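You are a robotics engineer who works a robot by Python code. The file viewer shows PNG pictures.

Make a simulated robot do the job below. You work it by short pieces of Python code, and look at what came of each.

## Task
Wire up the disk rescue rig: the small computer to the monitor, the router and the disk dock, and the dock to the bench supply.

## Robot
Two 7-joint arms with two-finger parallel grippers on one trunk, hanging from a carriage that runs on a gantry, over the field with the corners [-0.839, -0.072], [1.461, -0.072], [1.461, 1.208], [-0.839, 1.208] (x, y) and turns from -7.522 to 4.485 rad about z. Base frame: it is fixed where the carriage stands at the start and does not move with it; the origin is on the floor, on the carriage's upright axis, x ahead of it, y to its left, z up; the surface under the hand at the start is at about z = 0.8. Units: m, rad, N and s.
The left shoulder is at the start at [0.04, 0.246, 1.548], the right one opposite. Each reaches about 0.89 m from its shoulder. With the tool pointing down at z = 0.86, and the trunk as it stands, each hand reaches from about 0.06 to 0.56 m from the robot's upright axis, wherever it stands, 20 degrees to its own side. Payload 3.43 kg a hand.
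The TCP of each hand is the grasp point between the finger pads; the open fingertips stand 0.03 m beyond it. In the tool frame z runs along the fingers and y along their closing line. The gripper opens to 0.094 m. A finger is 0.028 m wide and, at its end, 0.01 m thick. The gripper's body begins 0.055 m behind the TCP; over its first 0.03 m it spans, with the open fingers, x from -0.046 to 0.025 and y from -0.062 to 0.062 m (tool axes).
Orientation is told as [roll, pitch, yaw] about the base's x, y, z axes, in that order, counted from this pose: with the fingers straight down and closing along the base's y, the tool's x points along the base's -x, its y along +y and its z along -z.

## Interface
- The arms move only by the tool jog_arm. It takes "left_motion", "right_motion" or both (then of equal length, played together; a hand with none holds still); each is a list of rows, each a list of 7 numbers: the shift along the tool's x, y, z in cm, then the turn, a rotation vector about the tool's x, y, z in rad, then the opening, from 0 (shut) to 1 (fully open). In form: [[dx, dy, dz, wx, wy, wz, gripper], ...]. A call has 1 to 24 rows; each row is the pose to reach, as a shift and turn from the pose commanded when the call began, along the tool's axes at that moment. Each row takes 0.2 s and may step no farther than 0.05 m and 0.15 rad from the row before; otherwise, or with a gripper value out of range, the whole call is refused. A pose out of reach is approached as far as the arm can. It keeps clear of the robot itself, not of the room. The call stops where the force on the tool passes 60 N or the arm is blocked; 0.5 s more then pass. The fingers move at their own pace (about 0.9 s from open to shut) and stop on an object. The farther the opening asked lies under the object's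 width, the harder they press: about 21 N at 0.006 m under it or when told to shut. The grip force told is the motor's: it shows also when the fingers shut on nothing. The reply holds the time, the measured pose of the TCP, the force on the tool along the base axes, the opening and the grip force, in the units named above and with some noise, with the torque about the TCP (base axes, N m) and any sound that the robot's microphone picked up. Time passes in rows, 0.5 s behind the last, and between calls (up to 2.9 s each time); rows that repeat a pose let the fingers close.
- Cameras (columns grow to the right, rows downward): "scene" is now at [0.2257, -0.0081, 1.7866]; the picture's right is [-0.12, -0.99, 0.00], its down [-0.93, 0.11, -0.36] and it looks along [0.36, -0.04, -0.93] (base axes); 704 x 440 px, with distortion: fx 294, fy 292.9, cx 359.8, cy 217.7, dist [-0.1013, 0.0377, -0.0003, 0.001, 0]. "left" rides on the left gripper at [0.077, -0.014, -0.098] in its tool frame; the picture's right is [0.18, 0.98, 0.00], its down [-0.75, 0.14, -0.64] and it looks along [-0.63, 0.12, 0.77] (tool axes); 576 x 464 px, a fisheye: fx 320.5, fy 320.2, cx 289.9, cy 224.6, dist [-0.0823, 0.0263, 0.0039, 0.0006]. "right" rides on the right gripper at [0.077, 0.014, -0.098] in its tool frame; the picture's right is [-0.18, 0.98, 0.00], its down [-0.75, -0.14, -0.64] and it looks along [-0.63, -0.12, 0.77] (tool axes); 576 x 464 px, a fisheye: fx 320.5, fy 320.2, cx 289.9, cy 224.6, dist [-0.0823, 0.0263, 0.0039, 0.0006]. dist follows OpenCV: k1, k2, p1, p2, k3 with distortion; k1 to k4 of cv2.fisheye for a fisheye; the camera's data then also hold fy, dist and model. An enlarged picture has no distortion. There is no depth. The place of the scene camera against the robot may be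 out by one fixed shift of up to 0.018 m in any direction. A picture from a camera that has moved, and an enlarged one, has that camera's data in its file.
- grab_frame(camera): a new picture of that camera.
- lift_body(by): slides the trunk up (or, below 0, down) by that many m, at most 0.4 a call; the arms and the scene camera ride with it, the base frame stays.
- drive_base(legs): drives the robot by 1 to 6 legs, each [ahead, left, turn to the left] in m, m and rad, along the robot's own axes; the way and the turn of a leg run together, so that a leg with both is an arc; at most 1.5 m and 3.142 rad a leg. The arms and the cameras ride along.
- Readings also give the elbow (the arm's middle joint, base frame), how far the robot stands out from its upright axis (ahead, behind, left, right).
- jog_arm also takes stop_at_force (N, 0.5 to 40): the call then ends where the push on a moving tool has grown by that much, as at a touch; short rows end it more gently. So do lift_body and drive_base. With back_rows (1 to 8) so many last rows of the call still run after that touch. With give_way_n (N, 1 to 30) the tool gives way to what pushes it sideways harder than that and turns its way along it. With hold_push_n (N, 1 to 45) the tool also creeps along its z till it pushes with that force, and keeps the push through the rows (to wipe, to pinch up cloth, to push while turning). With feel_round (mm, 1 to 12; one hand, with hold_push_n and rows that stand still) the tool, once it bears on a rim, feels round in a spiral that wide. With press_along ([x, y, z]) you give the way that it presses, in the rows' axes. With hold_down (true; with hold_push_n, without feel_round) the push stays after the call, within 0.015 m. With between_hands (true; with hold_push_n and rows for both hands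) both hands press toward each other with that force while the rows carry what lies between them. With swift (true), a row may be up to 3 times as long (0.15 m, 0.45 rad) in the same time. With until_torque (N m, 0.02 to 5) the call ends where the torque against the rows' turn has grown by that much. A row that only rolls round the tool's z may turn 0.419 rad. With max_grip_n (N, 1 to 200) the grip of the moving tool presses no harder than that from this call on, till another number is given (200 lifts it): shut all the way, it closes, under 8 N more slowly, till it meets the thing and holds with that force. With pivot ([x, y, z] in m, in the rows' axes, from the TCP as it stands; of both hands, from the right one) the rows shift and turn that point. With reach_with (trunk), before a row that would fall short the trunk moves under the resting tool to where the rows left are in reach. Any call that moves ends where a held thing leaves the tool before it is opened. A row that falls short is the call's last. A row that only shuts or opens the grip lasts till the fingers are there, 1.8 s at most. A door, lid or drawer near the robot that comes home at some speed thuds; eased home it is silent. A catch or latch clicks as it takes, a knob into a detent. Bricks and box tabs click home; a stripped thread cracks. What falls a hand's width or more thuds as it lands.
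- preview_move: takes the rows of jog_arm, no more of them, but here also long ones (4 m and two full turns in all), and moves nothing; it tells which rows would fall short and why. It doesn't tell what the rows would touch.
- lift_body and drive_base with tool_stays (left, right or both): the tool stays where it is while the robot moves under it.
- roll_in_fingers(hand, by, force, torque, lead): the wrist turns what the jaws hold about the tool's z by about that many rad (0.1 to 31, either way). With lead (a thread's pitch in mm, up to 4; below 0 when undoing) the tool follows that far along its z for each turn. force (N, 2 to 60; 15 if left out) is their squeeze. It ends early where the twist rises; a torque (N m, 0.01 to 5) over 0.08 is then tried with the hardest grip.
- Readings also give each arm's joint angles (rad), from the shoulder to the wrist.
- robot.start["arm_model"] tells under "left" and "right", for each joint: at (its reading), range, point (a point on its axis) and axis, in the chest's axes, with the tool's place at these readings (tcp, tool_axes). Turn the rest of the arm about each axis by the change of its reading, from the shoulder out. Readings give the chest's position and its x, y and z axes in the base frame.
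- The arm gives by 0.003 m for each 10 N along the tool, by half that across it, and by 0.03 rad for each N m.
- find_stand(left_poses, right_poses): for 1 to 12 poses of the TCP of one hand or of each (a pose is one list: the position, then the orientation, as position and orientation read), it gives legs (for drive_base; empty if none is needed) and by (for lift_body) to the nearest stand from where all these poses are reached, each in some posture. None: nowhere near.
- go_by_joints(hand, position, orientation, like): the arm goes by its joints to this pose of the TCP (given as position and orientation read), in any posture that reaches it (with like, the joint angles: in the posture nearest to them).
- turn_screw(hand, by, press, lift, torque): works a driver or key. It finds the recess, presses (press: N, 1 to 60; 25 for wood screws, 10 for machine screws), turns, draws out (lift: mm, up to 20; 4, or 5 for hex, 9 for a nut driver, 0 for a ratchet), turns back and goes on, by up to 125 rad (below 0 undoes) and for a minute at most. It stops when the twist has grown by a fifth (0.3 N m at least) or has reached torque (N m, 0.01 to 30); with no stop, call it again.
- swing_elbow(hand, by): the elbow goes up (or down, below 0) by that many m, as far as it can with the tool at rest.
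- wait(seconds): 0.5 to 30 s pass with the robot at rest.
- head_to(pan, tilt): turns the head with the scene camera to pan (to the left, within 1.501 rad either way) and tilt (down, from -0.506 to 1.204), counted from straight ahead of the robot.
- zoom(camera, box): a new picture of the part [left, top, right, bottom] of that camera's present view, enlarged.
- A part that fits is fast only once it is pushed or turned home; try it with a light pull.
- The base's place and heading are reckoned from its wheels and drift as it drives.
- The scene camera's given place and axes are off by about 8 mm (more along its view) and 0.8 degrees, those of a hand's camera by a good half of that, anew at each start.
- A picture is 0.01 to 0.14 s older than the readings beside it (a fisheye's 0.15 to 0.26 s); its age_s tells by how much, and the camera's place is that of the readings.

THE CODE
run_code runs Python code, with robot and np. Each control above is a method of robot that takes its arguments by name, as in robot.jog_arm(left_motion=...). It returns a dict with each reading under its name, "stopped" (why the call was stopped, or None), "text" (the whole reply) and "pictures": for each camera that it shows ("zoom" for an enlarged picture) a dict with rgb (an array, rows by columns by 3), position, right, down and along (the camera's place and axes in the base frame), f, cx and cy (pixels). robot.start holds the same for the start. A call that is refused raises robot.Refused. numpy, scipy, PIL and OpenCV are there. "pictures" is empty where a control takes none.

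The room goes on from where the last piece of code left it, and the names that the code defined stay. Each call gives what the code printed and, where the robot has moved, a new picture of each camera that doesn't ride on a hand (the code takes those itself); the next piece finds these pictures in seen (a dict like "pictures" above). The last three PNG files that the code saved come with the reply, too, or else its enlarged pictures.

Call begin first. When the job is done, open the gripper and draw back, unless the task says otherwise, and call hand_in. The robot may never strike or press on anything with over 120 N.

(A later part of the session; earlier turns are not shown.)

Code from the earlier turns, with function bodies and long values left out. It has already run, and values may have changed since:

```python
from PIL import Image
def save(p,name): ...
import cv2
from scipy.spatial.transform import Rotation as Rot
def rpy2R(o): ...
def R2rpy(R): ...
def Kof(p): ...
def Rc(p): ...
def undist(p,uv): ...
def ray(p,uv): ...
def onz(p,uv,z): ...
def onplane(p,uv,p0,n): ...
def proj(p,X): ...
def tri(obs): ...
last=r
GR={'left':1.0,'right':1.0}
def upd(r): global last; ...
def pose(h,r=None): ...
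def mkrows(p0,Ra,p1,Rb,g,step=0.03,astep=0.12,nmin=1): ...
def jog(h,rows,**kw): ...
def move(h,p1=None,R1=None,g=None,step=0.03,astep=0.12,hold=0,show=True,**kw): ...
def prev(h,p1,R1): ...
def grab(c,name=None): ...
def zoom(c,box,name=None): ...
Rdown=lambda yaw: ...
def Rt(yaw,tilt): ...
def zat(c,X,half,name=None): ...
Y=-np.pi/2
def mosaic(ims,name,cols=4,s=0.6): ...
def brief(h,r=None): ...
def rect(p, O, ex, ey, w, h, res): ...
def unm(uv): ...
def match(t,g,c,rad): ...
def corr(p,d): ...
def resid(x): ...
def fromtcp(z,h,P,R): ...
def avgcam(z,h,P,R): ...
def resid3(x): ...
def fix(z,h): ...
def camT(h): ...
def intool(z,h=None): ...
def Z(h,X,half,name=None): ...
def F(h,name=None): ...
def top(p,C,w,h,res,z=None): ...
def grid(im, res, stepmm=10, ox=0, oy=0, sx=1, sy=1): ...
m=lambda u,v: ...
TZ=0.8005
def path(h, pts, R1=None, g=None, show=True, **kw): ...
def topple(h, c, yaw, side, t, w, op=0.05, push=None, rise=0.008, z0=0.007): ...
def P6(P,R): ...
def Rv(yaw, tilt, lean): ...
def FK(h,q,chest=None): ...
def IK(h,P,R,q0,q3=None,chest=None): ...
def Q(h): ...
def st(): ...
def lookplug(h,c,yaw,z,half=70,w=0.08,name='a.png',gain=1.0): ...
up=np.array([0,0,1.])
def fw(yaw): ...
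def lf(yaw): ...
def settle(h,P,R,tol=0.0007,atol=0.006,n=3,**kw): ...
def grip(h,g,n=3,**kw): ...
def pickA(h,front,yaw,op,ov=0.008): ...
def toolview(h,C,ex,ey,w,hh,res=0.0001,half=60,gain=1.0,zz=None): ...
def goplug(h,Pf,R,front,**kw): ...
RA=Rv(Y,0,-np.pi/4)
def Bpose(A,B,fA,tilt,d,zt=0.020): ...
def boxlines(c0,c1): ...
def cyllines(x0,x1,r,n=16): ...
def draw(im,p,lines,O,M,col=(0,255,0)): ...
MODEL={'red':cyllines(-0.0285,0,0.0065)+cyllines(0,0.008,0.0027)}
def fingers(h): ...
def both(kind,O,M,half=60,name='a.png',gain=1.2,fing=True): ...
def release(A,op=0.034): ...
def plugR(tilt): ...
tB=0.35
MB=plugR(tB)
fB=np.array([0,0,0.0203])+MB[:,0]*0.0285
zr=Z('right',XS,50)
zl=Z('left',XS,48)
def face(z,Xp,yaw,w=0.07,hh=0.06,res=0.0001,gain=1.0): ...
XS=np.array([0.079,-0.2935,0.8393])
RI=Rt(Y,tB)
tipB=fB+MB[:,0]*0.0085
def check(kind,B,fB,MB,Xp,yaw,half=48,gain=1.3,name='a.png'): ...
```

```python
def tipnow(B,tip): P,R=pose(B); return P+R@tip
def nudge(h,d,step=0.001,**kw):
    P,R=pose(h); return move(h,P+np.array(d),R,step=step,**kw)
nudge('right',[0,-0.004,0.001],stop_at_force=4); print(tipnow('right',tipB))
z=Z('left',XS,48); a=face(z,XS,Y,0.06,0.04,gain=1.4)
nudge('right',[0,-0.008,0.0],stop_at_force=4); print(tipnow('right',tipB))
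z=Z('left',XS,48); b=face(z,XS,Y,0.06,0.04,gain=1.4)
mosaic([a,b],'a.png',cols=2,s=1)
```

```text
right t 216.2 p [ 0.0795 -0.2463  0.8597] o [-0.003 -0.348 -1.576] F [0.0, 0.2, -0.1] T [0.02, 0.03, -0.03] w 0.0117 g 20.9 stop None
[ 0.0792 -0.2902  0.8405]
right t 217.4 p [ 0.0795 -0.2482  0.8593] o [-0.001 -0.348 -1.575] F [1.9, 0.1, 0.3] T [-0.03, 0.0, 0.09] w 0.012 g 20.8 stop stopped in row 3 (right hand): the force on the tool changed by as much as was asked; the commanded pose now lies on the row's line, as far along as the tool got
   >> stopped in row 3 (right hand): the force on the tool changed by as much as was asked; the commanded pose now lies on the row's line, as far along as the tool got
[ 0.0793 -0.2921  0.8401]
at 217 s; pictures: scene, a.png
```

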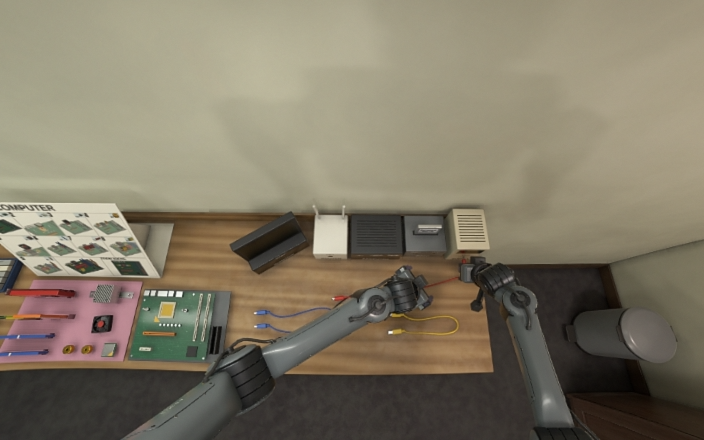

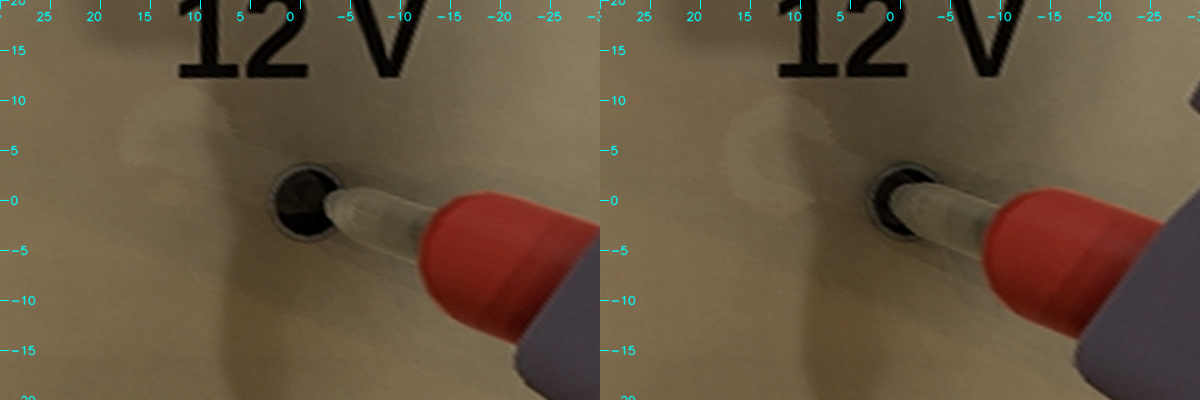

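```python
def force(h):
    r=upd(robot.wait(seconds=0.5)); return np.array(r[h+'_contact_force']),np.array(r[h+'_torque'])
print(force('right'))
nudge('right',[0.0006,0,0]); print(force('right'),tipnow('right',tipB))
nudge('right',[0,-0.003,0],step=0.0005,stop_at_force=6); print(force('right'),tipnow('right',tipB))
z=Z('left',XS,48); b=face(z,XS,Y,0.08,0.06,gain=1.4); Image.fromarray(b).save('a.png')
```

```text
(array([ 0.9, -0.2, -0.1]), array([-0.02, -0.02,  0.08]))
right t 218.3 p [ 0.0793 -0.2481  0.8593] o [ 0.001 -0.351 -1.568] F [0.7, 0.6, 0.0] T [-0.03, -0.04, 0.08] w 0.012 g 21.3 stop None
(array([-0.1, -0.2, -0.5]), array([-0.05, -0.06,  0.01])) [ 0.0795 -0.2921  0.8403]
right t 220.4 p [ 0.0811 -0.2505  0.8596] o [ 0.001 -0.349 -1.573] F [0.2, 2.3, 0.2] T [0.01, -0.01, -0.01] w 0.012 g 21.0 stop None
(array([1.1, 3.2, 0. ]), array([0.03, 0.  , 0.  ])) [ 0.0811 -0.2944  0.8405]
at 221 s; pictures: scene, a.png
```

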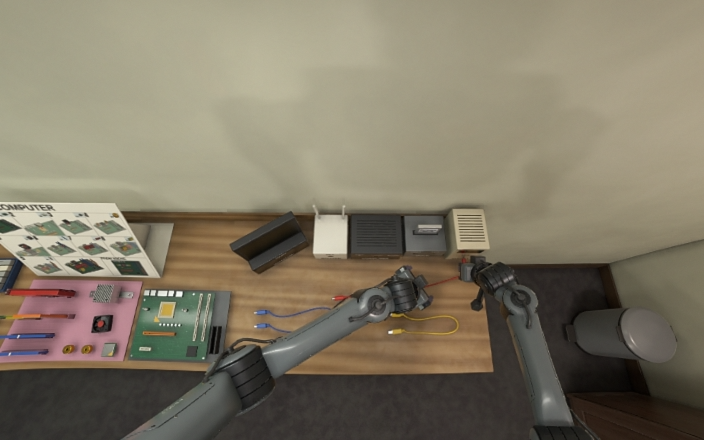

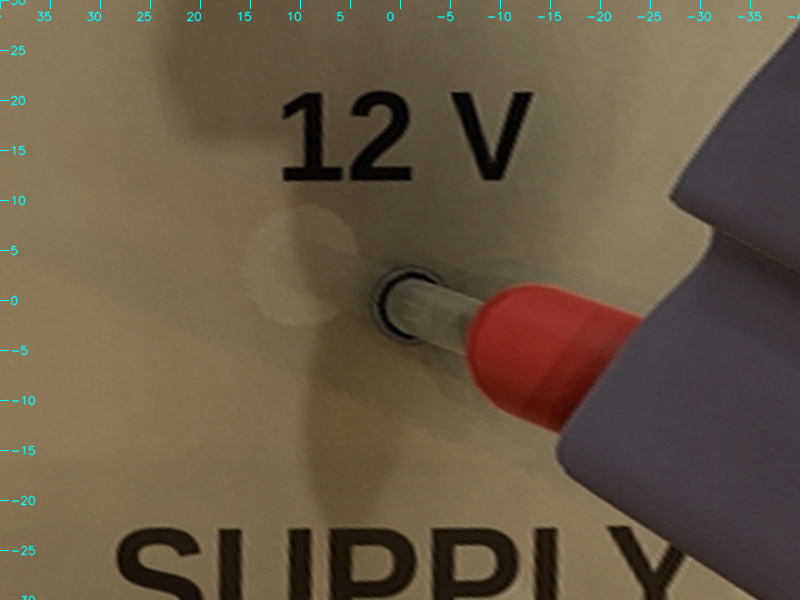

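```python
ims=[]
for k in range(3):
    r=nudge('right',[0,-0.0025,0],step=0.0005,stop_at_force=8); f=force('right'); print(f,tipnow('right',tipB))
    z=Z('left',XS,48); ims.append(face(z,XS,Y,0.06,0.06,gain=1.4))
    if f[0][1]>10 or r['stopped']: break
mosaic(ims,'a.png',cols=3,s=1)
```

```text
right t 222.3 p [ 0.0814 -0.2505  0.8589] o [ 0.    -0.346 -1.57 ] F [0.4, 4.6, 3.3] T [0.02, 0.0, 0.04] w 0.012 g 21.3 stop None
(array([0.7, 5.8, 2.4]), array([ 0.02, -0.01,  0.02])) [ 0.0815 -0.2944  0.8397]
right t 224.2 p [ 0.0808 -0.2528  0.8597] o [ 0.    -0.344 -1.57 ] F [-0.3, 7.9, 3.8] T [0.04, 0.02, 0.03] w 0.012 g 20.9 stop None
(array([-0.2,  6.8,  3.1]), array([ 0.04,  0.01, -0.01])) [ 0.0808 -0.2966  0.8404]
right t 226.2 p [ 0.0798 -0.2533  0.8599] o [-0.001 -0.345 -1.569] F [1.1, 10.5, 5.2] T [0.0, -0.04, 0.02] w 0.012 g 20.7 stop None
(array([-0.3, 11. ,  4. ]), array([0.06, 0.03, 0.01])) [ 0.0798 -0.2972  0.8406]
at 227 s; pictures: scene, a.png
```

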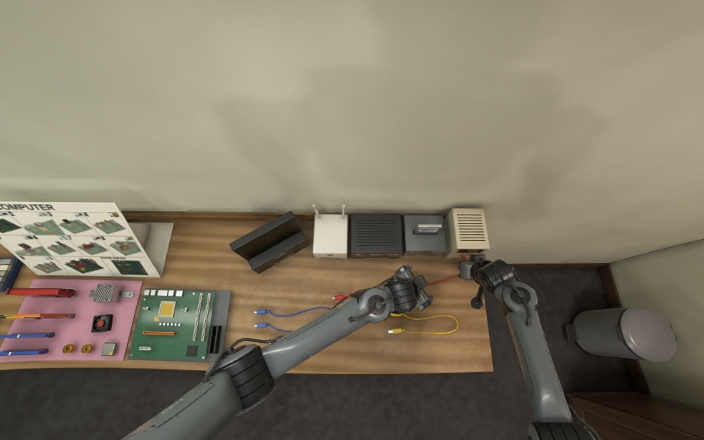

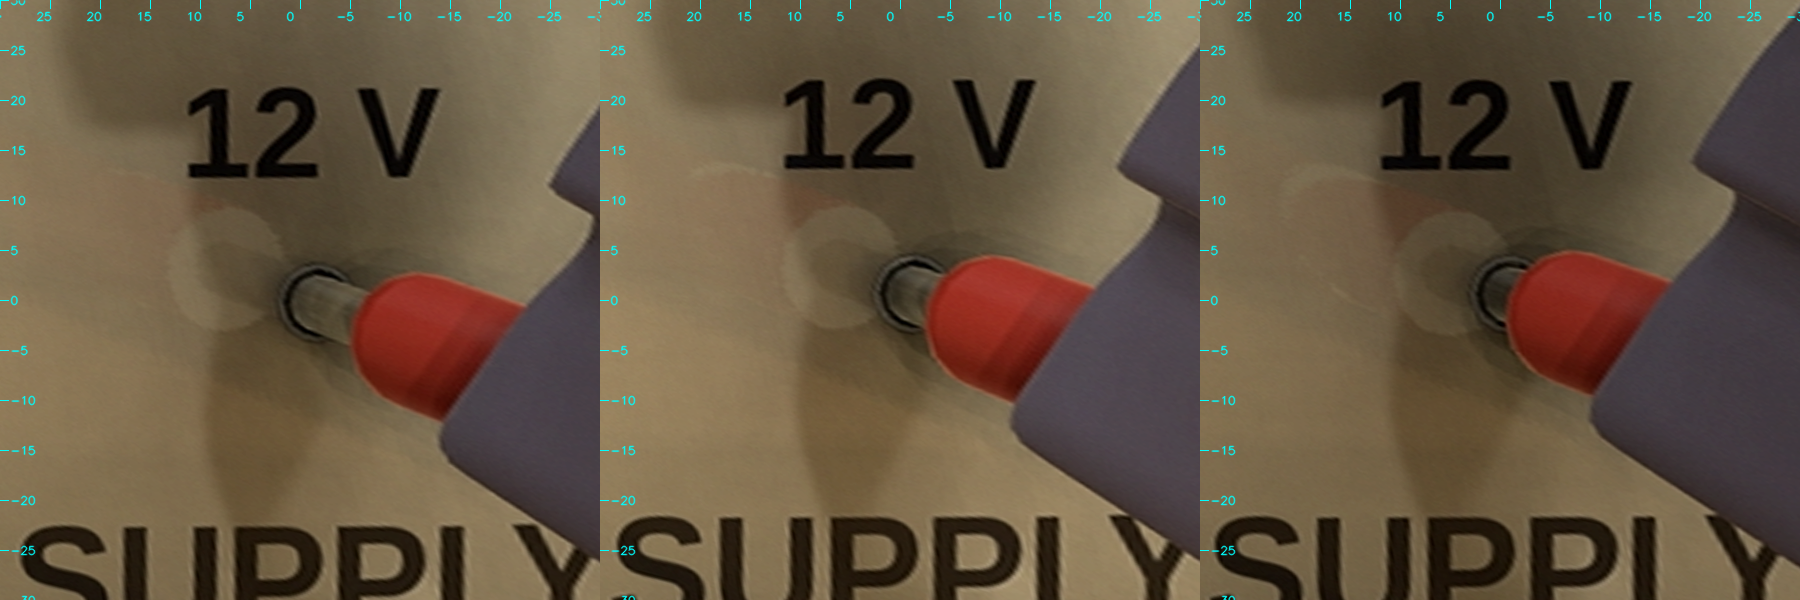

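```python
def sounds(r):
    return [l for l in r['text'].split('\n') if not any(l.startswith(k) for k in ['time_s','left_','right_','trunk travel','robot x','stands out','chest ','head pan']) and 'joints allow' not in l]
def pushin(B,tip,yaw,fmax=20,n=12,adv=0.001,k=0.00012,log=True):
    X=fw(yaw); f,t=force(B)
    for i in range(n):
        lat=f-X*(f@X); P,R=pose(B)
        d=X*adv+np.clip(lat*k,-0.0006,0.0006)
        r=jog(B,[list(R.T@d*100*s)+[0,0,0,GR[B]] for s in (0.5,1,1,1)]); s1=sounds(r)
        f,t=force(B); s1+=sounds(last)
        print(i,'push %.1f'%(-f@X),'side %.1f up %.1f'%(f@lf(yaw),f[2]),'T',t,'tip',tipnow(B,tip),'w',last[B+'_width'],[s for s in s1 if 'mean' not in s])
        if -f@X>fmax or r['stopped'] or any('click' in s for s in s1): break
pushin('right',tipB,Y,fmax=20)
z=Z('left',XS,48); b=face(z,XS,Y,0.08,0.06,gain=1.4); Image.fromarray(b).save('a.png')
```

```text
0 push 10.6 side -0.3 up 2.7 T [0.1  0.02 0.  ] tip [ 0.0798 -0.2972  0.8407] w 0.012 []
1 push 11.6 side 0.1 up 2.6 T [0.12 0.01 0.01] tip [ 0.0798 -0.2975  0.8407] w 0.012 []
2 push 8.8 side 0.0 up 1.7 T [0.1  0.   0.01] tip [ 0.0801 -0.3002  0.8412] w 0.012 ['heard: snap']
3 push 9.3 side -0.3 up -0.6 T [ 0.2   0.04 -0.01] tip [ 0.08   -0.3004  0.8412] w 0.012 []
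4 push 9.8 side 0.3 up 1.3 T [ 0.15 -0.03 -0.01] tip [ 0.0811 -0.3015  0.8406] w 0.012 []
5 push 12.1 side -0.1 up 1.1 T [ 0.18 -0.04 -0.02] tip [ 0.081  -0.3015  0.8406] w 0.012 []
6 push 14.3 side -0.2 up 2.2 T [0.14 0.   0.02] tip [ 0.081  -0.3015  0.8407] w 0.012 []
7 push 15.0 side 0.8 up 2.8 T [ 0.15 -0.01  0.01] tip [ 0.081  -0.3016  0.8406] w 0.012 []
8 push 17.4 side 1.0 up 3.7 T [ 0.16 -0.01  0.03] tip [ 0.081  -0.3016  0.8406] w 0.012 []
9 push 18.1 side -0.8 up 2.2 T [ 0.18 -0.02 -0.03] tip [ 0.0811 -0.3017  0.8405] w 0.012 []
10 push 20.7 side 1.7 up 2.3 T [ 0.2  -0.05  0.04] tip [ 0.081  -0.3017  0.8404] w 0.012 []
at 243 s; pictures: scene, a.png
```

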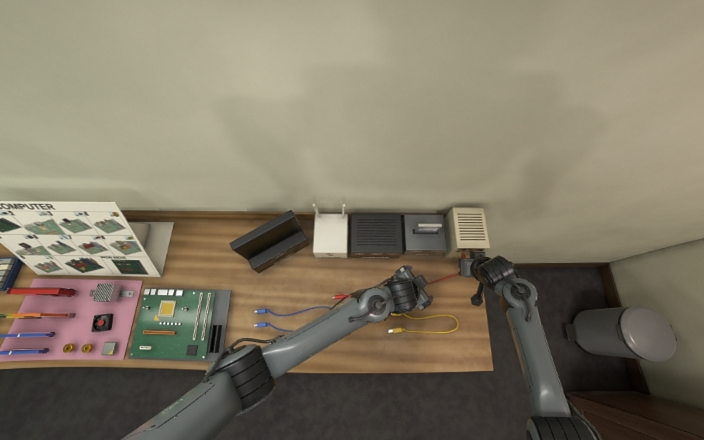

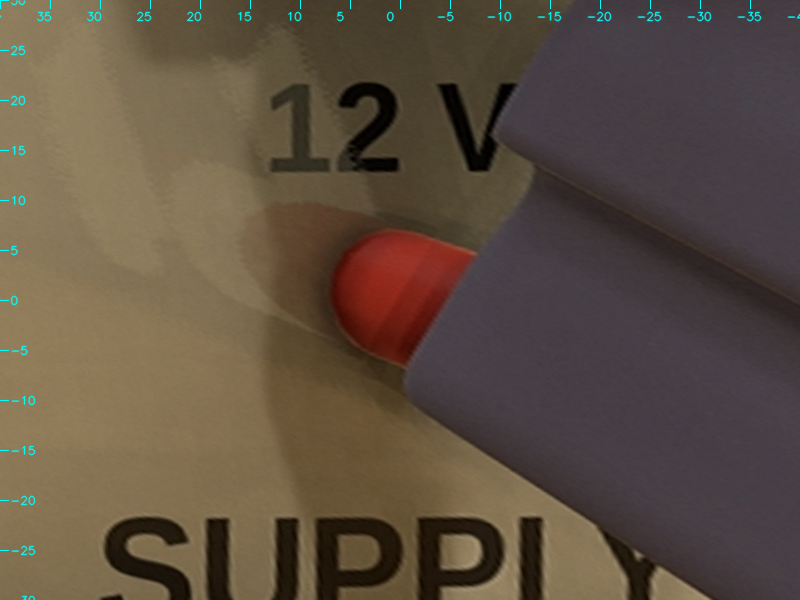

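```python
def unload(B,tip,yaw,target=0.0,n=14,tol=1.0):
    X=fw(yaw); f,t=force(B)
    for i in range(n):
        push=-f@X; lat=f-X*(f@X)
        if abs(push-target)<tol and np.linalg.norm(lat)<2: break
        P,R=pose(B); d=-X*np.clip((push-target)*0.0003,-0.002,0.003)+np.clip(lat*0.00012,-0.0006,0.0006)
        r=jog(B,[list(R.T@d*100*s)+[0,0,0,GR[B]] for s in (0.5,1,1)]); s1=sounds(r); f,t=force(B)
        print(' push %.1f'%(-f@X),'side %.1f up %.1f'%(f@lf(yaw),f[2]),'tip',tipnow(B,tip),s1)
unload('right',tipB,Y,0); unload('right',tipB,Y,-3,tol=0.7,n=5)
z=Z('left',XS,48); b=face(z,XS,Y,0.08,0.06,gain=1.4); Image.fromarray(b).save('a.png')
```

```text
push 13.6 side 0.3 up 0.4 tip [ 0.081  -0.3018  0.8404] []
 push 8.5 side -1.4 up 0.5 tip [ 0.0812 -0.3018  0.8406] []
 push 3.2 side -0.6 up 1.0 tip [ 0.081  -0.3018  0.8406] []
 push 2.8 side 0.7 up -4.3 tip [ 0.081  -0.3018  0.8408] []
 push 1.5 side -1.6 up -3.7 tip [ 0.081  -0.3018  0.8411] []
 push 1.4 side 0.8 up -0.5 tip [ 0.0811 -0.3018  0.8411] []
 push -1.7 side 0.7 up -4.2 tip [ 0.0804 -0.3015  0.8411] []
 push 0.2 side 0.4 up -1.8 tip [ 0.0803 -0.3015  0.8412] []
 push -1.3 side 0.3 up -3.1 tip [ 0.0804 -0.3014  0.8413] []
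 push -2.5 side 1.1 up -2.0 tip [ 0.0803 -0.3014  0.8413] []
 push -2.5 side 1.3 up -0.9 tip [ 0.0803 -0.3013  0.8413] []
at 257 s; pictures: scene, a.png
```

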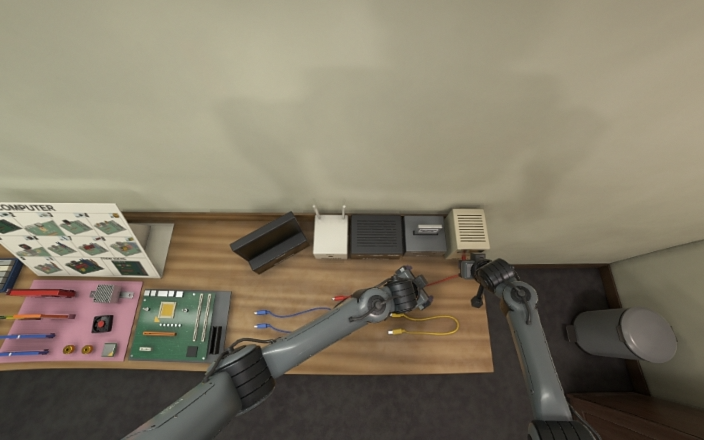

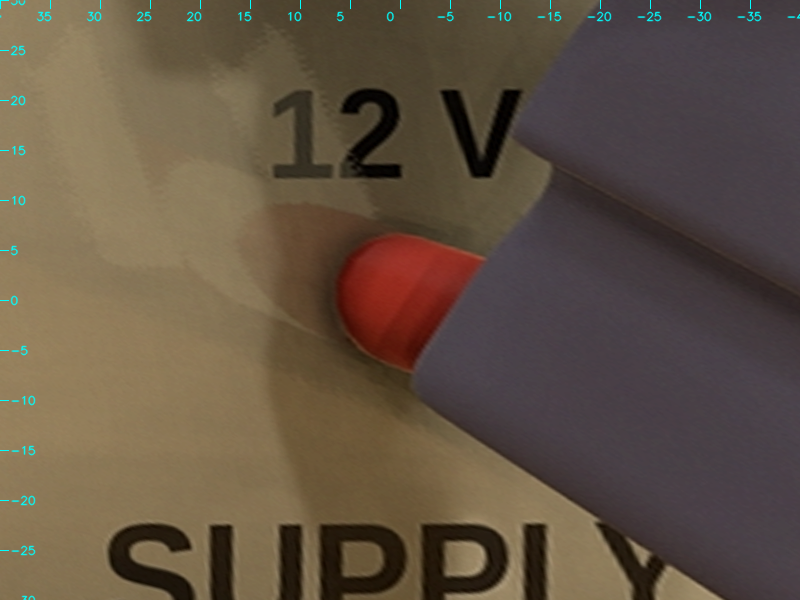

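```python
unload('right',tipB,Y,5,tol=1.5,n=5); unload('right',tipB,Y,1,tol=1.5,n=3)
def letgo(B,op):
    grip(B,op/0.094,3); P,R=pose(B)
    move(B,P-R[:,2]*0.02,R,step=0.005,stop_at_force=4,show=False)
    move(B,P-R[:,2]*0.07,R,step=0.015)
letgo('right',0.028)
z=Z('left',XS+[0,0.015,0],48,'a.png')
move('left',[0.48,-0.14,0.93],Rt(Y-0.3,0.2),g=1,hold=1); print(Q('left'),last['left_elbow']); fl=F('left','b.png')
```

```text
push 2.5 side -0.5 up -0.2 tip [ 0.0803 -0.3014  0.8413] []
 push 5.2 side 0.1 up 0.3 tip [ 0.0803 -0.3014  0.8414] []
 push 1.6 side 1.3 up 0.2 tip [ 0.0802 -0.3014  0.8413] []
right t 264.2 p [ 0.0798 -0.2582  0.8599] o [ 0.002 -0.354 -1.57 ] F [0.5, 0.4, -0.5] T [0.04, -0.01, 0.01] w 0.0276 g 0.1 stop None
right t 266.6 p [ 0.0803 -0.2325  0.9271] o [ 0.002 -0.354 -1.57 ] F [0.3, 0.5, -0.2] T [-0.02, 0.0, -0.01] w 0.0276 g 0.0 stop None
left t 268.8 p [ 0.4781 -0.1411  0.9313] o [-0.001 -0.199 -1.876] F [-0.4, 0.2, 1.0] T [0.03, -0.01, -0.03] w 0.0937 g 0.1 stop None
[-0.119  0.298 -0.803  1.81  -0.084 -1.337  0.613] [0.7529, 0.1372, 1.1688]
at 269 s; pictures: scene, a.png, b.png
```

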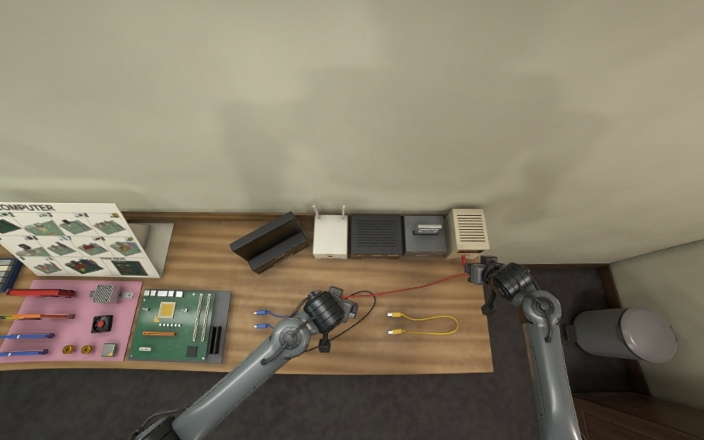

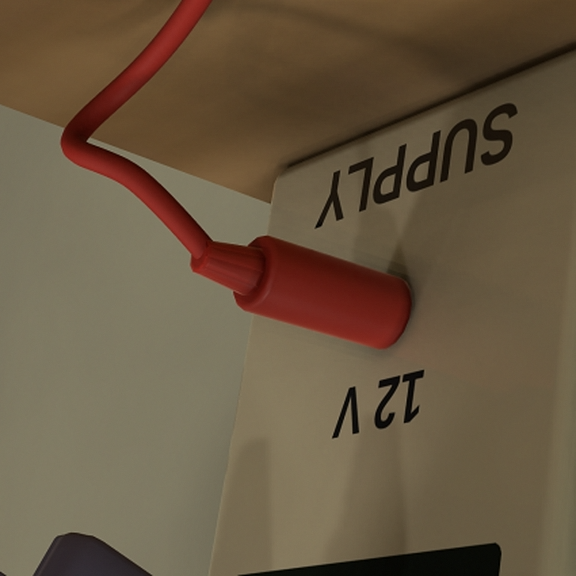

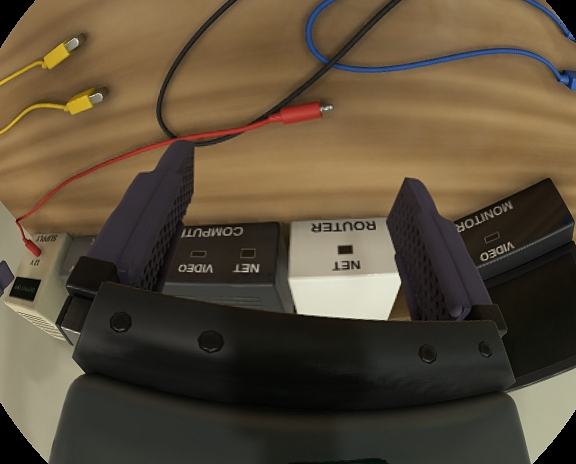

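```python
a=onz(fl,(321,110),TZ+0.007); b=onz(fl,(281,116),TZ+0.007); yw=np.arctan2(*(a-b)[[1,0]]); print(a,b,yw)
move('right',[0.15,-0.17,0.95],Rt(Y,0.3),show=False)
move('left',[a[0],a[1],0.92],Rt(-0.8,0.1),show=False)
prev('left',[a[0]+0.006,a[1],0.89],Rt(yw,0))
move('left',[a[0]+0.006,a[1],0.89],Rt(yw,0),g=0.42,hold=2); print(Q('left'),last['left_elbow'])
c0=a.copy(); zz=lookplug('left',c0,yw,TZ+0.0065); F('left','b.png');
```

```text
[ 0.4889 -0.1656  0.8075] [ 0.4596 -0.1683  0.8075] 0.09219306326685
every row is in reach
left t 274.3 p [ 0.4938 -0.1648  0.8891] o [0.004 0.002 0.091] F [-0.7, -0.1, -0.7] T [-0.01, -0.02, 0.01] w 0.0397 g 0.1 stop None
[-0.138 -0.056 -0.586  1.511  0.696 -1.389  1.536] [0.6388, 0.1374, 1.1621]
at 274 s; pictures: scene, a.png, b.png
```

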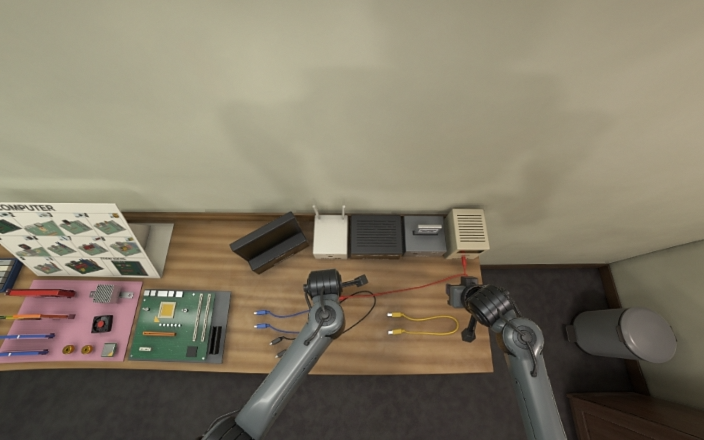

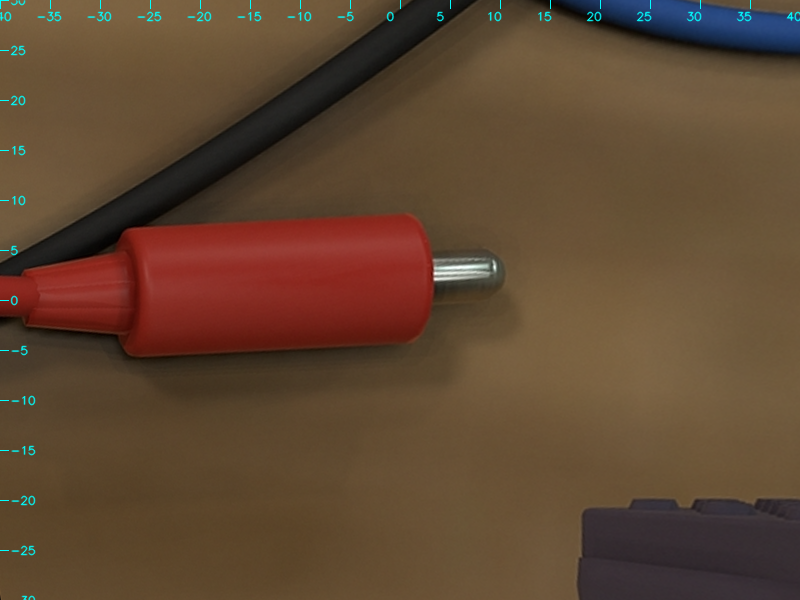

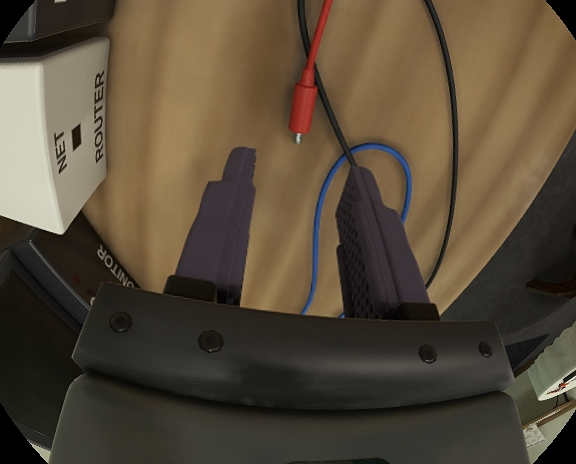

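```python
def pickA(h,front,yaw,op,ov=0.0095,ahead=0.0,zc=0.0012):
    R=Rt(yaw,0); P=np.array([front[0],front[1],TZ+0.03+zc])+fw(yaw)*(0.014-ov)
    move(h,P+up*0.025+fw(yaw)*ahead,R,g=op/0.094,show=False,hold=1)
    move(h,P+up*0.003+fw(yaw)*ahead,R,step=0.006,stop_at_force=4,show=False)
    if last['stopped']: brief(h); return P,R
    if ahead: move(h,P+fw(yaw)*ahead,R,step=0.002,stop_at_force=4,show=False)
    settle(h,P,R,step=0.002,stop_at_force=4)
    return P,R
fr=c0+fw(yw)*0.0017+lf(yw)*0.0023; ywp=yw+0.049
P,R=pickA('left',fr,ywp,0.021,ahead=0.006)
Image.fromarray(toolview('left',[0.015,0,0.0245],[-1,0,0],[0,-1,0],0.08,0.05,half=70)).save('a.png')
```

```text
left t 279.8 p [ 0.4955 -0.1617  0.8309] o [0.    0.003 0.142] F [0.1, -0.1, -0.4] T [0.0, -0.01, 0.01] w 0.0208 g 0.1 stop None
at 280 s; pictures: scene, a.png
```

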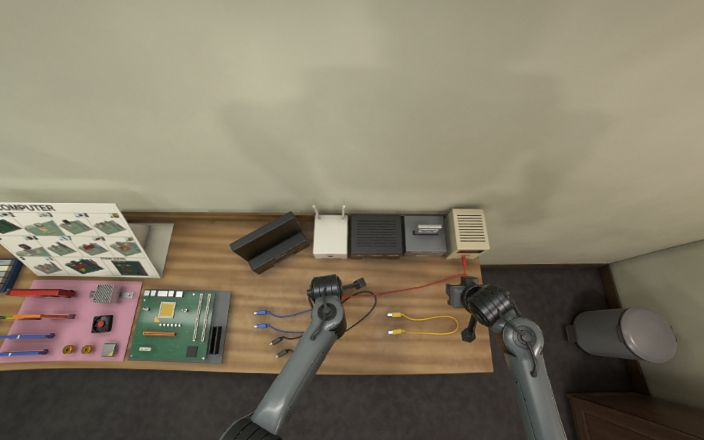

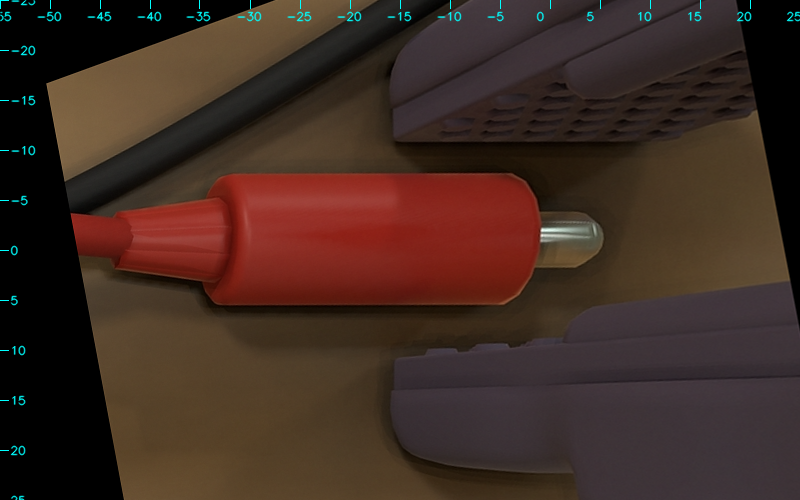

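```python
move('left',pose('left')[0]+fw(ywp)*0.0012+lf(ywp)*0.0008,R,show=False)
grip('left',0,4)
move('left',pose('left')[0]+up*0.03-fw(ywp)*0.01,R,step=0.008)
fA=np.array([0.005,0,0.025])
goplug('left',[0.45,-0.17,0.89],Rt(-0.4,0),fA,step=0.02,astep=0.08)
goplug('left',[0.40,-0.18,0.91],Rt(-1.3,0),fA,step=0.02,astep=0.08); print(Q('left'))
HO=np.array([0.385,-0.19,0.91])
prev('left',HO-RA@fA,RA)
Image.fromarray(toolview('left',[0.015,0,0.0255],[-1,0,0],[0,-1,0],0.08,0.05,half=70)).save('a.png'); F('left','b.png');
```

```text
left t 281.7 p [ 0.4957 -0.1607  0.8308] o [-0.004 -0.007  0.143] F [-0.3, 0.4, 0.7] T [-0.01, 0.01, 0.02] w 0.0118 g 21.1 stop None
left t 283.0 p [ 0.485  -0.1632  0.8631] o [0.006 0.001 0.142] F [-0.6, 0.0, -0.6] T [0.02, -0.01, 0.0] w 0.0118 g 21.0 stop None
left t 284.8 p [ 0.4574 -0.17    0.9137] o [ 0.     0.002 -0.406] F [-0.1, -0.2, 0.1] T [0.02, -0.02, 0.0] w 0.0118 g 21.1 stop None
left t 287.5 p [ 0.3994 -0.1862  0.9358] o [ 0.    -0.003 -1.299] F [-0.1, -0.3, 0.2] T [0.02, -0.01, -0.01] w 0.0118 g 20.9 stop None
[ 0.042 -0.045 -0.782  1.484  0.188 -1.545  0.852]
every row is in reach
at 288 s; pictures: scene, a.png, b.png
```

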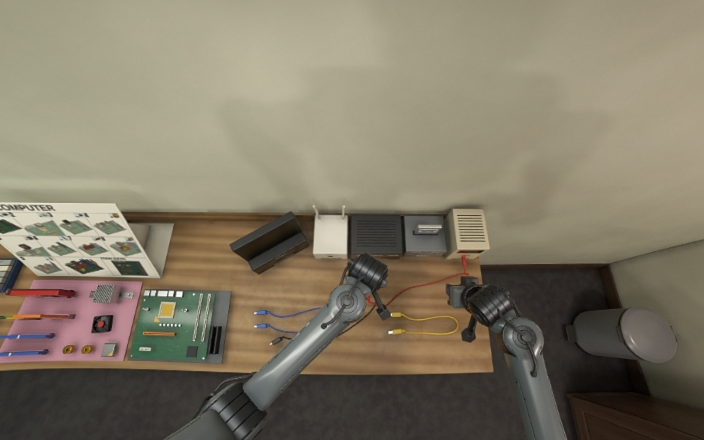

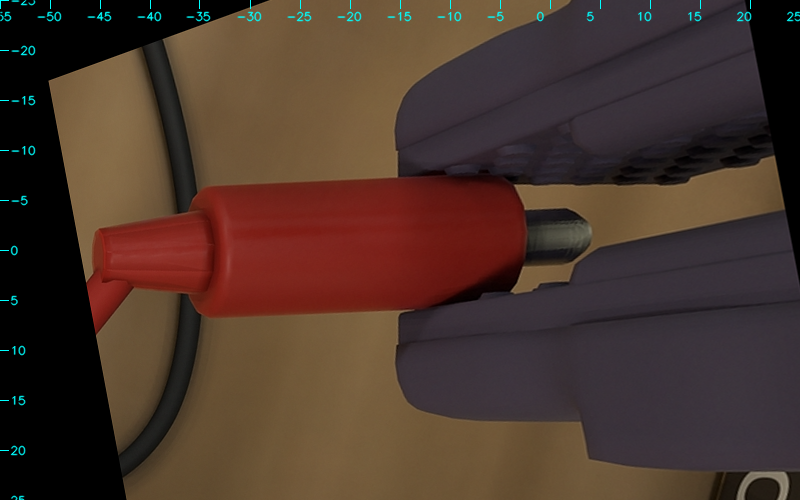

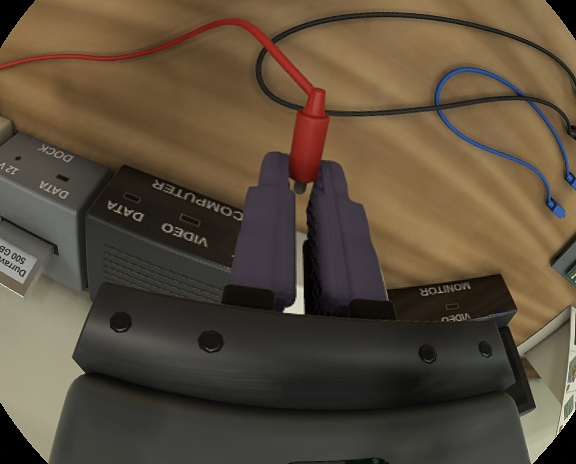

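```python
fA=np.array([0.0048,-0.0005,0.0258])
goplug('left',HO,RA,fA,step=0.02,astep=0.08); print(Q('left'),last['left_elbow'])
tB=0.3
PB,RB,front,X=Bpose('left','right',fA,tB,0.028)
move('right',PB-RB[:,2]*0.10,RB,g=0.034/0.094)
move('right',PB-RB[:,2]*0.03,RB,step=0.012,hold=1); print(Q('right'),last['right_elbow'])
PA,RA_=pose('left'); zs=both('red',PA+RA_@fA,RA_@np.diag([-1,1,-1]),half=75)
```

```text
left t 291.1 p [ 0.404  -0.1946  0.9259] o [-0.79  -0.002 -1.572] F [-0.5, -0.4, -0.9] T [-0.01, -0.02, -0.01] w 0.0118 g 20.9 stop None
[ 0.017 -0.003 -0.213  1.319 -1.166 -0.709  1.264] [0.6667, 0.0849, 1.1648]
right t 293.1 p [ 0.3034 -0.1249  0.9918] o [ 0.809 -0.206 -1.794] F [0.3, 0.1, -0.1] T [0.03, 0.0, -0.01] w 0.0342 g 0.0 stop None
right t 294.9 p [ 0.3519 -0.1485  0.9392] o [ 0.8   -0.224 -1.781] F [-0.7, -0.1, 0.1] T [0.04, 0.0, 0.0] w 0.0342 g 0.1 stop None
[-0.41   0.028  0.052  1.742 -1.021 -0.599  1.021] [0.1723, 0.2182, 1.1787]
at 295 s; pictures: scene, a.png
```

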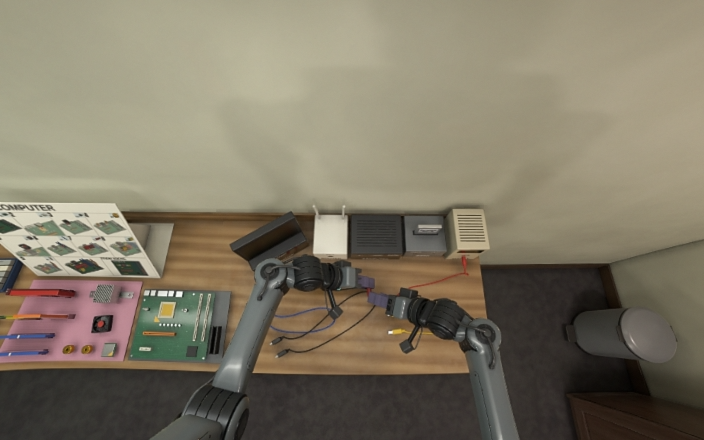

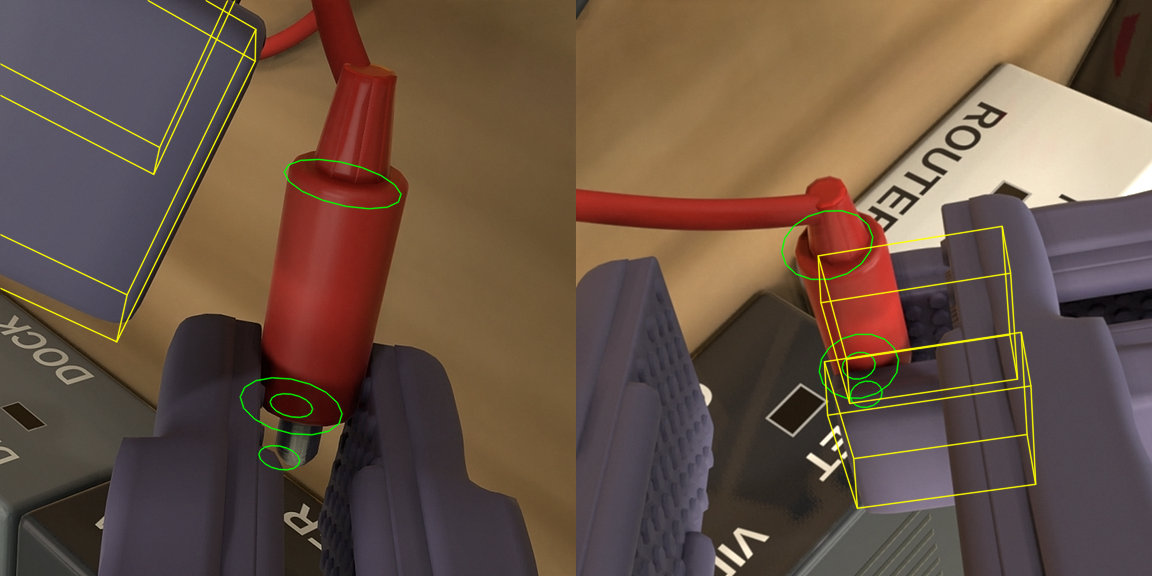

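```python
Xp,e=tri([(zs['left'],(346,178)),(zs['right'],(265,247))]); print(Xp,e,'inA',RA_.T@(Xp-PA),'inB target',RB.T@(Xp-PB))
dy=(RB.T@(Xp-PB))[1]
PB2=PB+RB[:,1]*dy
move('right',PB2-RB[:,2]*0.012,RB,step=0.005,stop_at_force=4,show=False)
move('right',PB2,RB,step=0.003,stop_at_force=4)
settle('right',PB2,RB,step=0.002,stop_at_force=4); brief('left')
PA,RA_=pose('left'); zs=both('red',PA+RA_@fA,RA_@np.diag([-1,1,-1]),half=75)
Pb,Rb=pose('right'); print('B front corner in A',RA_.T@(Pb+Rb@np.array([-0.014,0.0065,0.03])-PA))
```

```text
[ 0.386  -0.1605  0.9098] [0.79, 0.79] inA [ 0.0339 -0.001   0.0239] inB target [0.001  0.0017 0.0188]
right t 297.4 p [ 0.3721 -0.1565  0.9233] o [ 0.803 -0.214 -1.792] F [0.1, 0.9, 0.8] T [0.0, -0.02, 0.0] w 0.0342 g 0.0 stop None
right t 299.0 p [ 0.3739 -0.1574  0.9228] o [ 0.804 -0.211 -1.791] F [0.1, -0.6, -0.1] T [0.01, -0.01, 0.01] w 0.0342 g 0.1 stop None
left t 299.0 p [ 0.404  -0.1942  0.9258] o [-0.788  0.    -1.569] F [0.8, -0.2, -0.6] T [-0.01, 0.04, 0.01] w 0.0117 g 21.0 stop None
B front corner in A [0.0145 0.0054 0.0171]
at 299 s; pictures: scene, a.png
```

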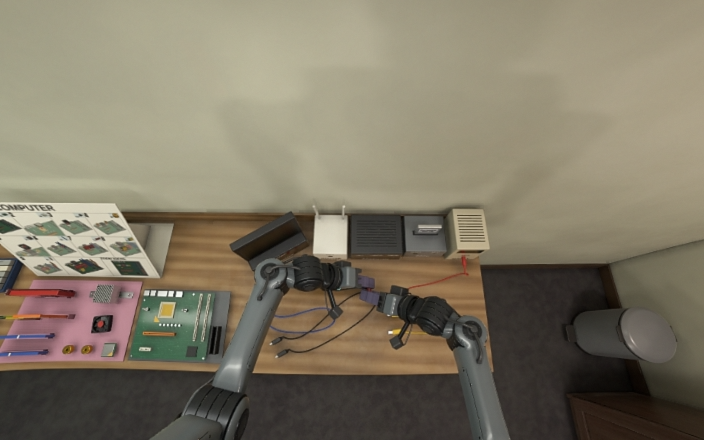

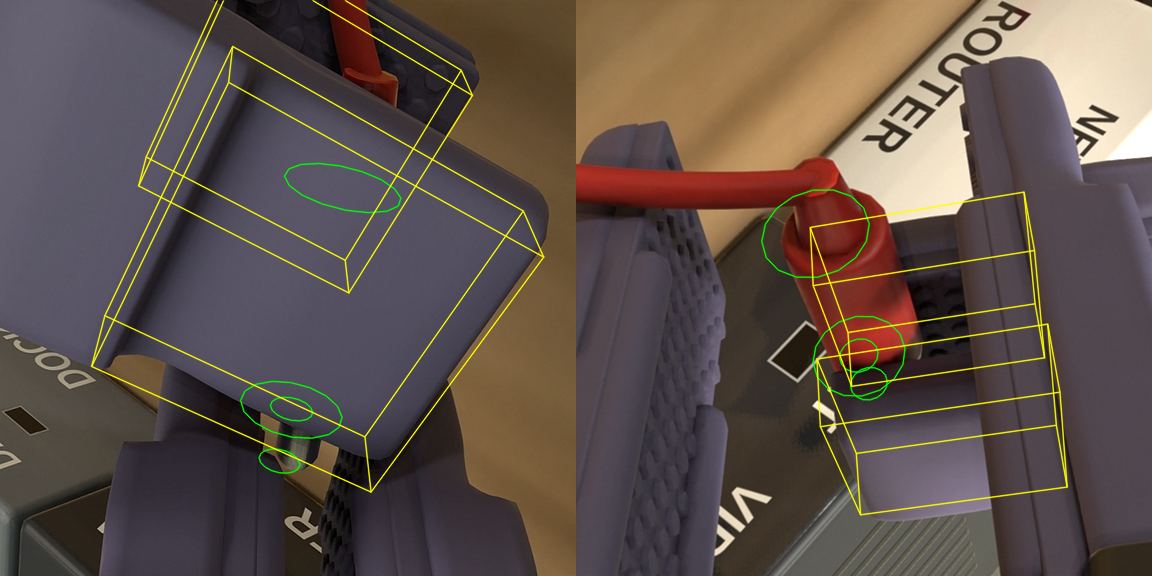

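```python
nudge('right',-X*0.001)
grip('right',0.02/0.094,3)
grip('right',0,4); brief('left')
assert 0.0105<last['right_width']<0.013
Pb,Rb=pose('right'); print('rear in B',Rb.T@(Xp-Pb))
release('left')
MB=plugR(tB); fB=np.array([0,0,0.0195])+MB[:,0]*0.0285
goplug('right',[0.30,-0.20,0.89],Rt(Y,tB),fB,step=0.02,astep=0.1)
XD=np.array([0.174,-0.3065,0.8405])
goplug('right',XD+[0,0.045,0.02],Rt(Y,tB),fB,step=0.02,astep=0.1)
move('left',[0.42,-0.17,0.93],Rt(Y-0.9,0.45),g=1,show=False)
move('left',XD+[0.165,0.095,0.05],Rt(Y-1.0,0.5),hold=2,step=0.015); print(Q('left'),last['left_elbow'])
zs=check('red','right',fB,MB,XD,Y)
```

```text
right t 299.4 p [ 0.3738 -0.1576  0.9228] o [ 0.804 -0.212 -1.791] F [0.5, -0.1, -0.2] T [-0.02, 0.01, -0.01] w 0.0342 g 0.1 stop None
right t 300.6 p [ 0.3737 -0.1576  0.9227] o [ 0.804 -0.212 -1.791] F [0.0, 0.8, 0.5] T [-0.03, -0.02, -0.02] w 0.0197 g 0.1 stop None
right t 302.2 p [ 0.3739 -0.1576  0.9229] o [ 0.807 -0.212 -1.79 ] F [1.1, 1.1, 0.2] T [-0.05, -0.02, 0.04] w 0.0117 g 20.8 stop None
left t 302.2 p [ 0.4036 -0.1944  0.9257] o [-0.788  0.    -1.568] F [-1.2, 0.0, -0.8] T [0.01, -0.04, 0.01] w 0.0117 g 21.4 stop None
rear in B [ 0.0026 -0.0007  0.0179]
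left t 303.4 p [ 0.4047 -0.1948  0.9273] o [-0.788  0.    -1.568] F [-0.5, -0.3, -0.3] T [0.0, 0.0, 0.04] w 0.0336 g 0.0 stop None
left t 305.8 p [ 0.4551 -0.1977  0.9762] o [-0.788 -0.001 -1.568] F [-0.3, -0.2, 0.6] T [0.0, -0.03, -0.01] w 0.0336 g 0.1 stop None
right t 307.8 p [ 0.3004 -0.1667  0.9079] o [ 0.    -0.297 -1.57 ] F [0.4, -0.5, 0.5] T [0.0, 0.02, 0.04] w 0.0117 g 20.8 stop None
right t 309.8 p [ 0.175  -0.229   0.8796] o [ 0.005 -0.302 -1.571] F [0.3, -0.5, -0.3] T [0.04, 0.0, 0.01] w 0.0116 g 20.9 stop None
left t 314.1 p [ 0.3403 -0.2119  0.8903] o [-0.009 -0.495 -2.562] F [0.1, 0.2, 0.1] T [0.05, -0.02, 0.06] w 0.0936 g 0.1 stop None
[ 0.253  0.15  -1.051  1.33  -0.361 -0.782  0.426] [0.7021, 0.0219, 1.1746]
at 314 s; pictures: scene, a.png
```

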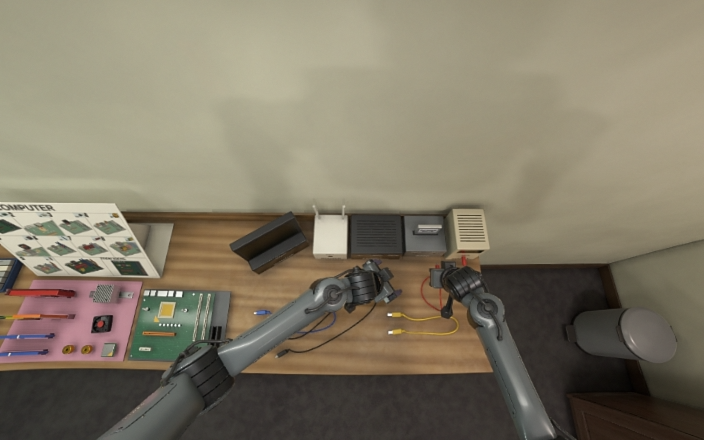

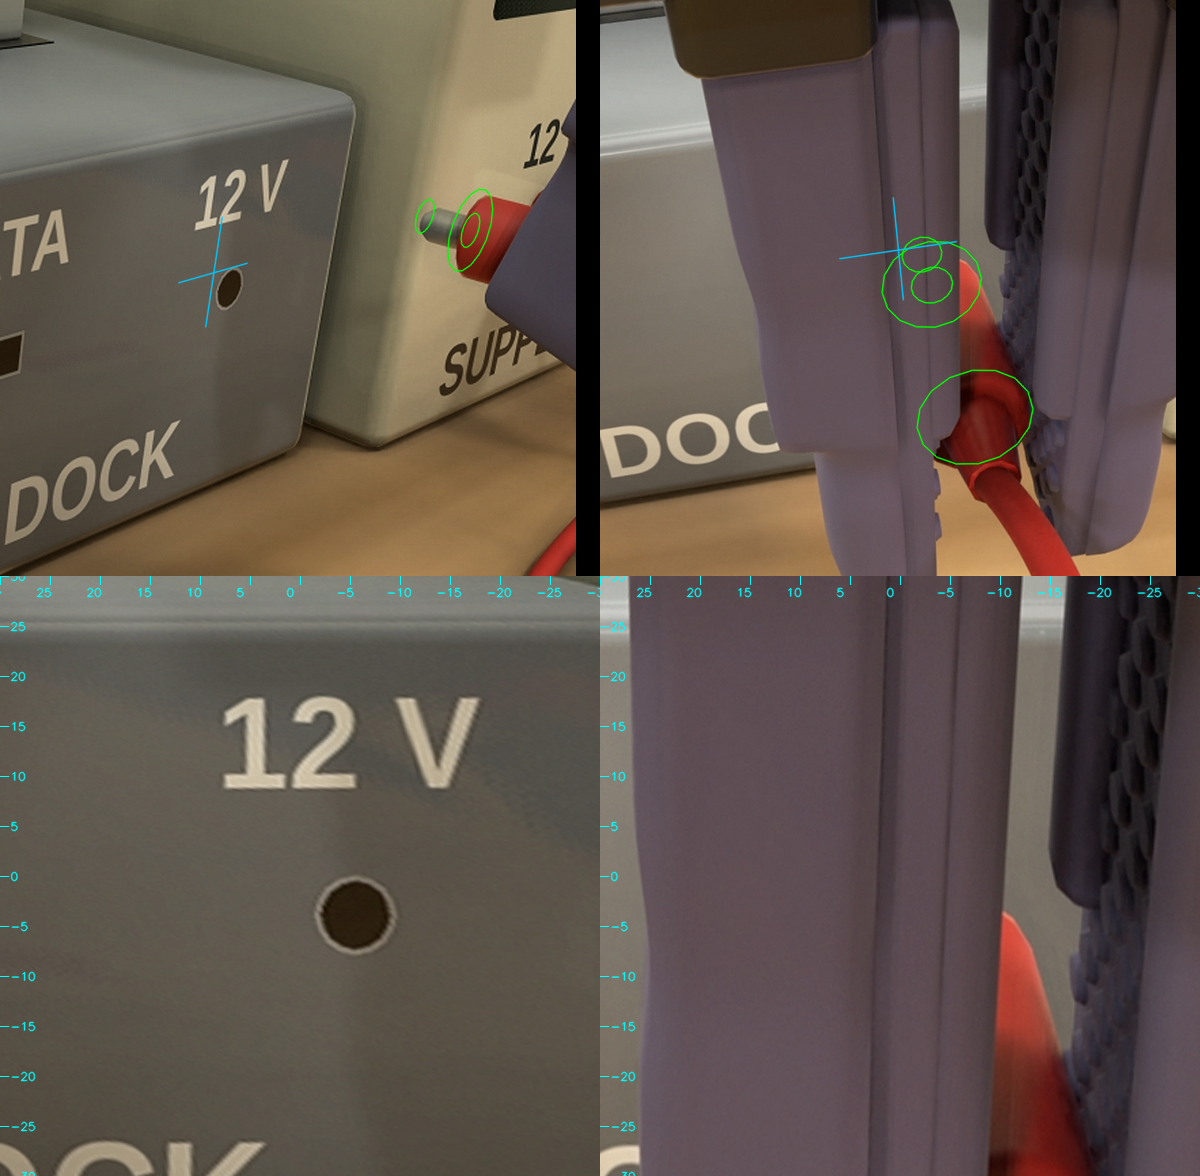

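```python
C=XD+[0.03,0,0]
zl=Z('left',C,60); zr=Z('right',C+[0.02,0,0],70)
a=face(zl,C,Y,0.12,0.08,gain=1.3); b=face(zr,C,Y,0.12,0.08,gain=1.3)
Image.fromarray(np.vstack([a,b])).save('a.png')
def facepx(z,Xp,yaw,u,v): return proj(z,Xp+lf(yaw)*u/1000+up*v/1000)[0]
```

```text
at 314 s; pictures: a.png
```

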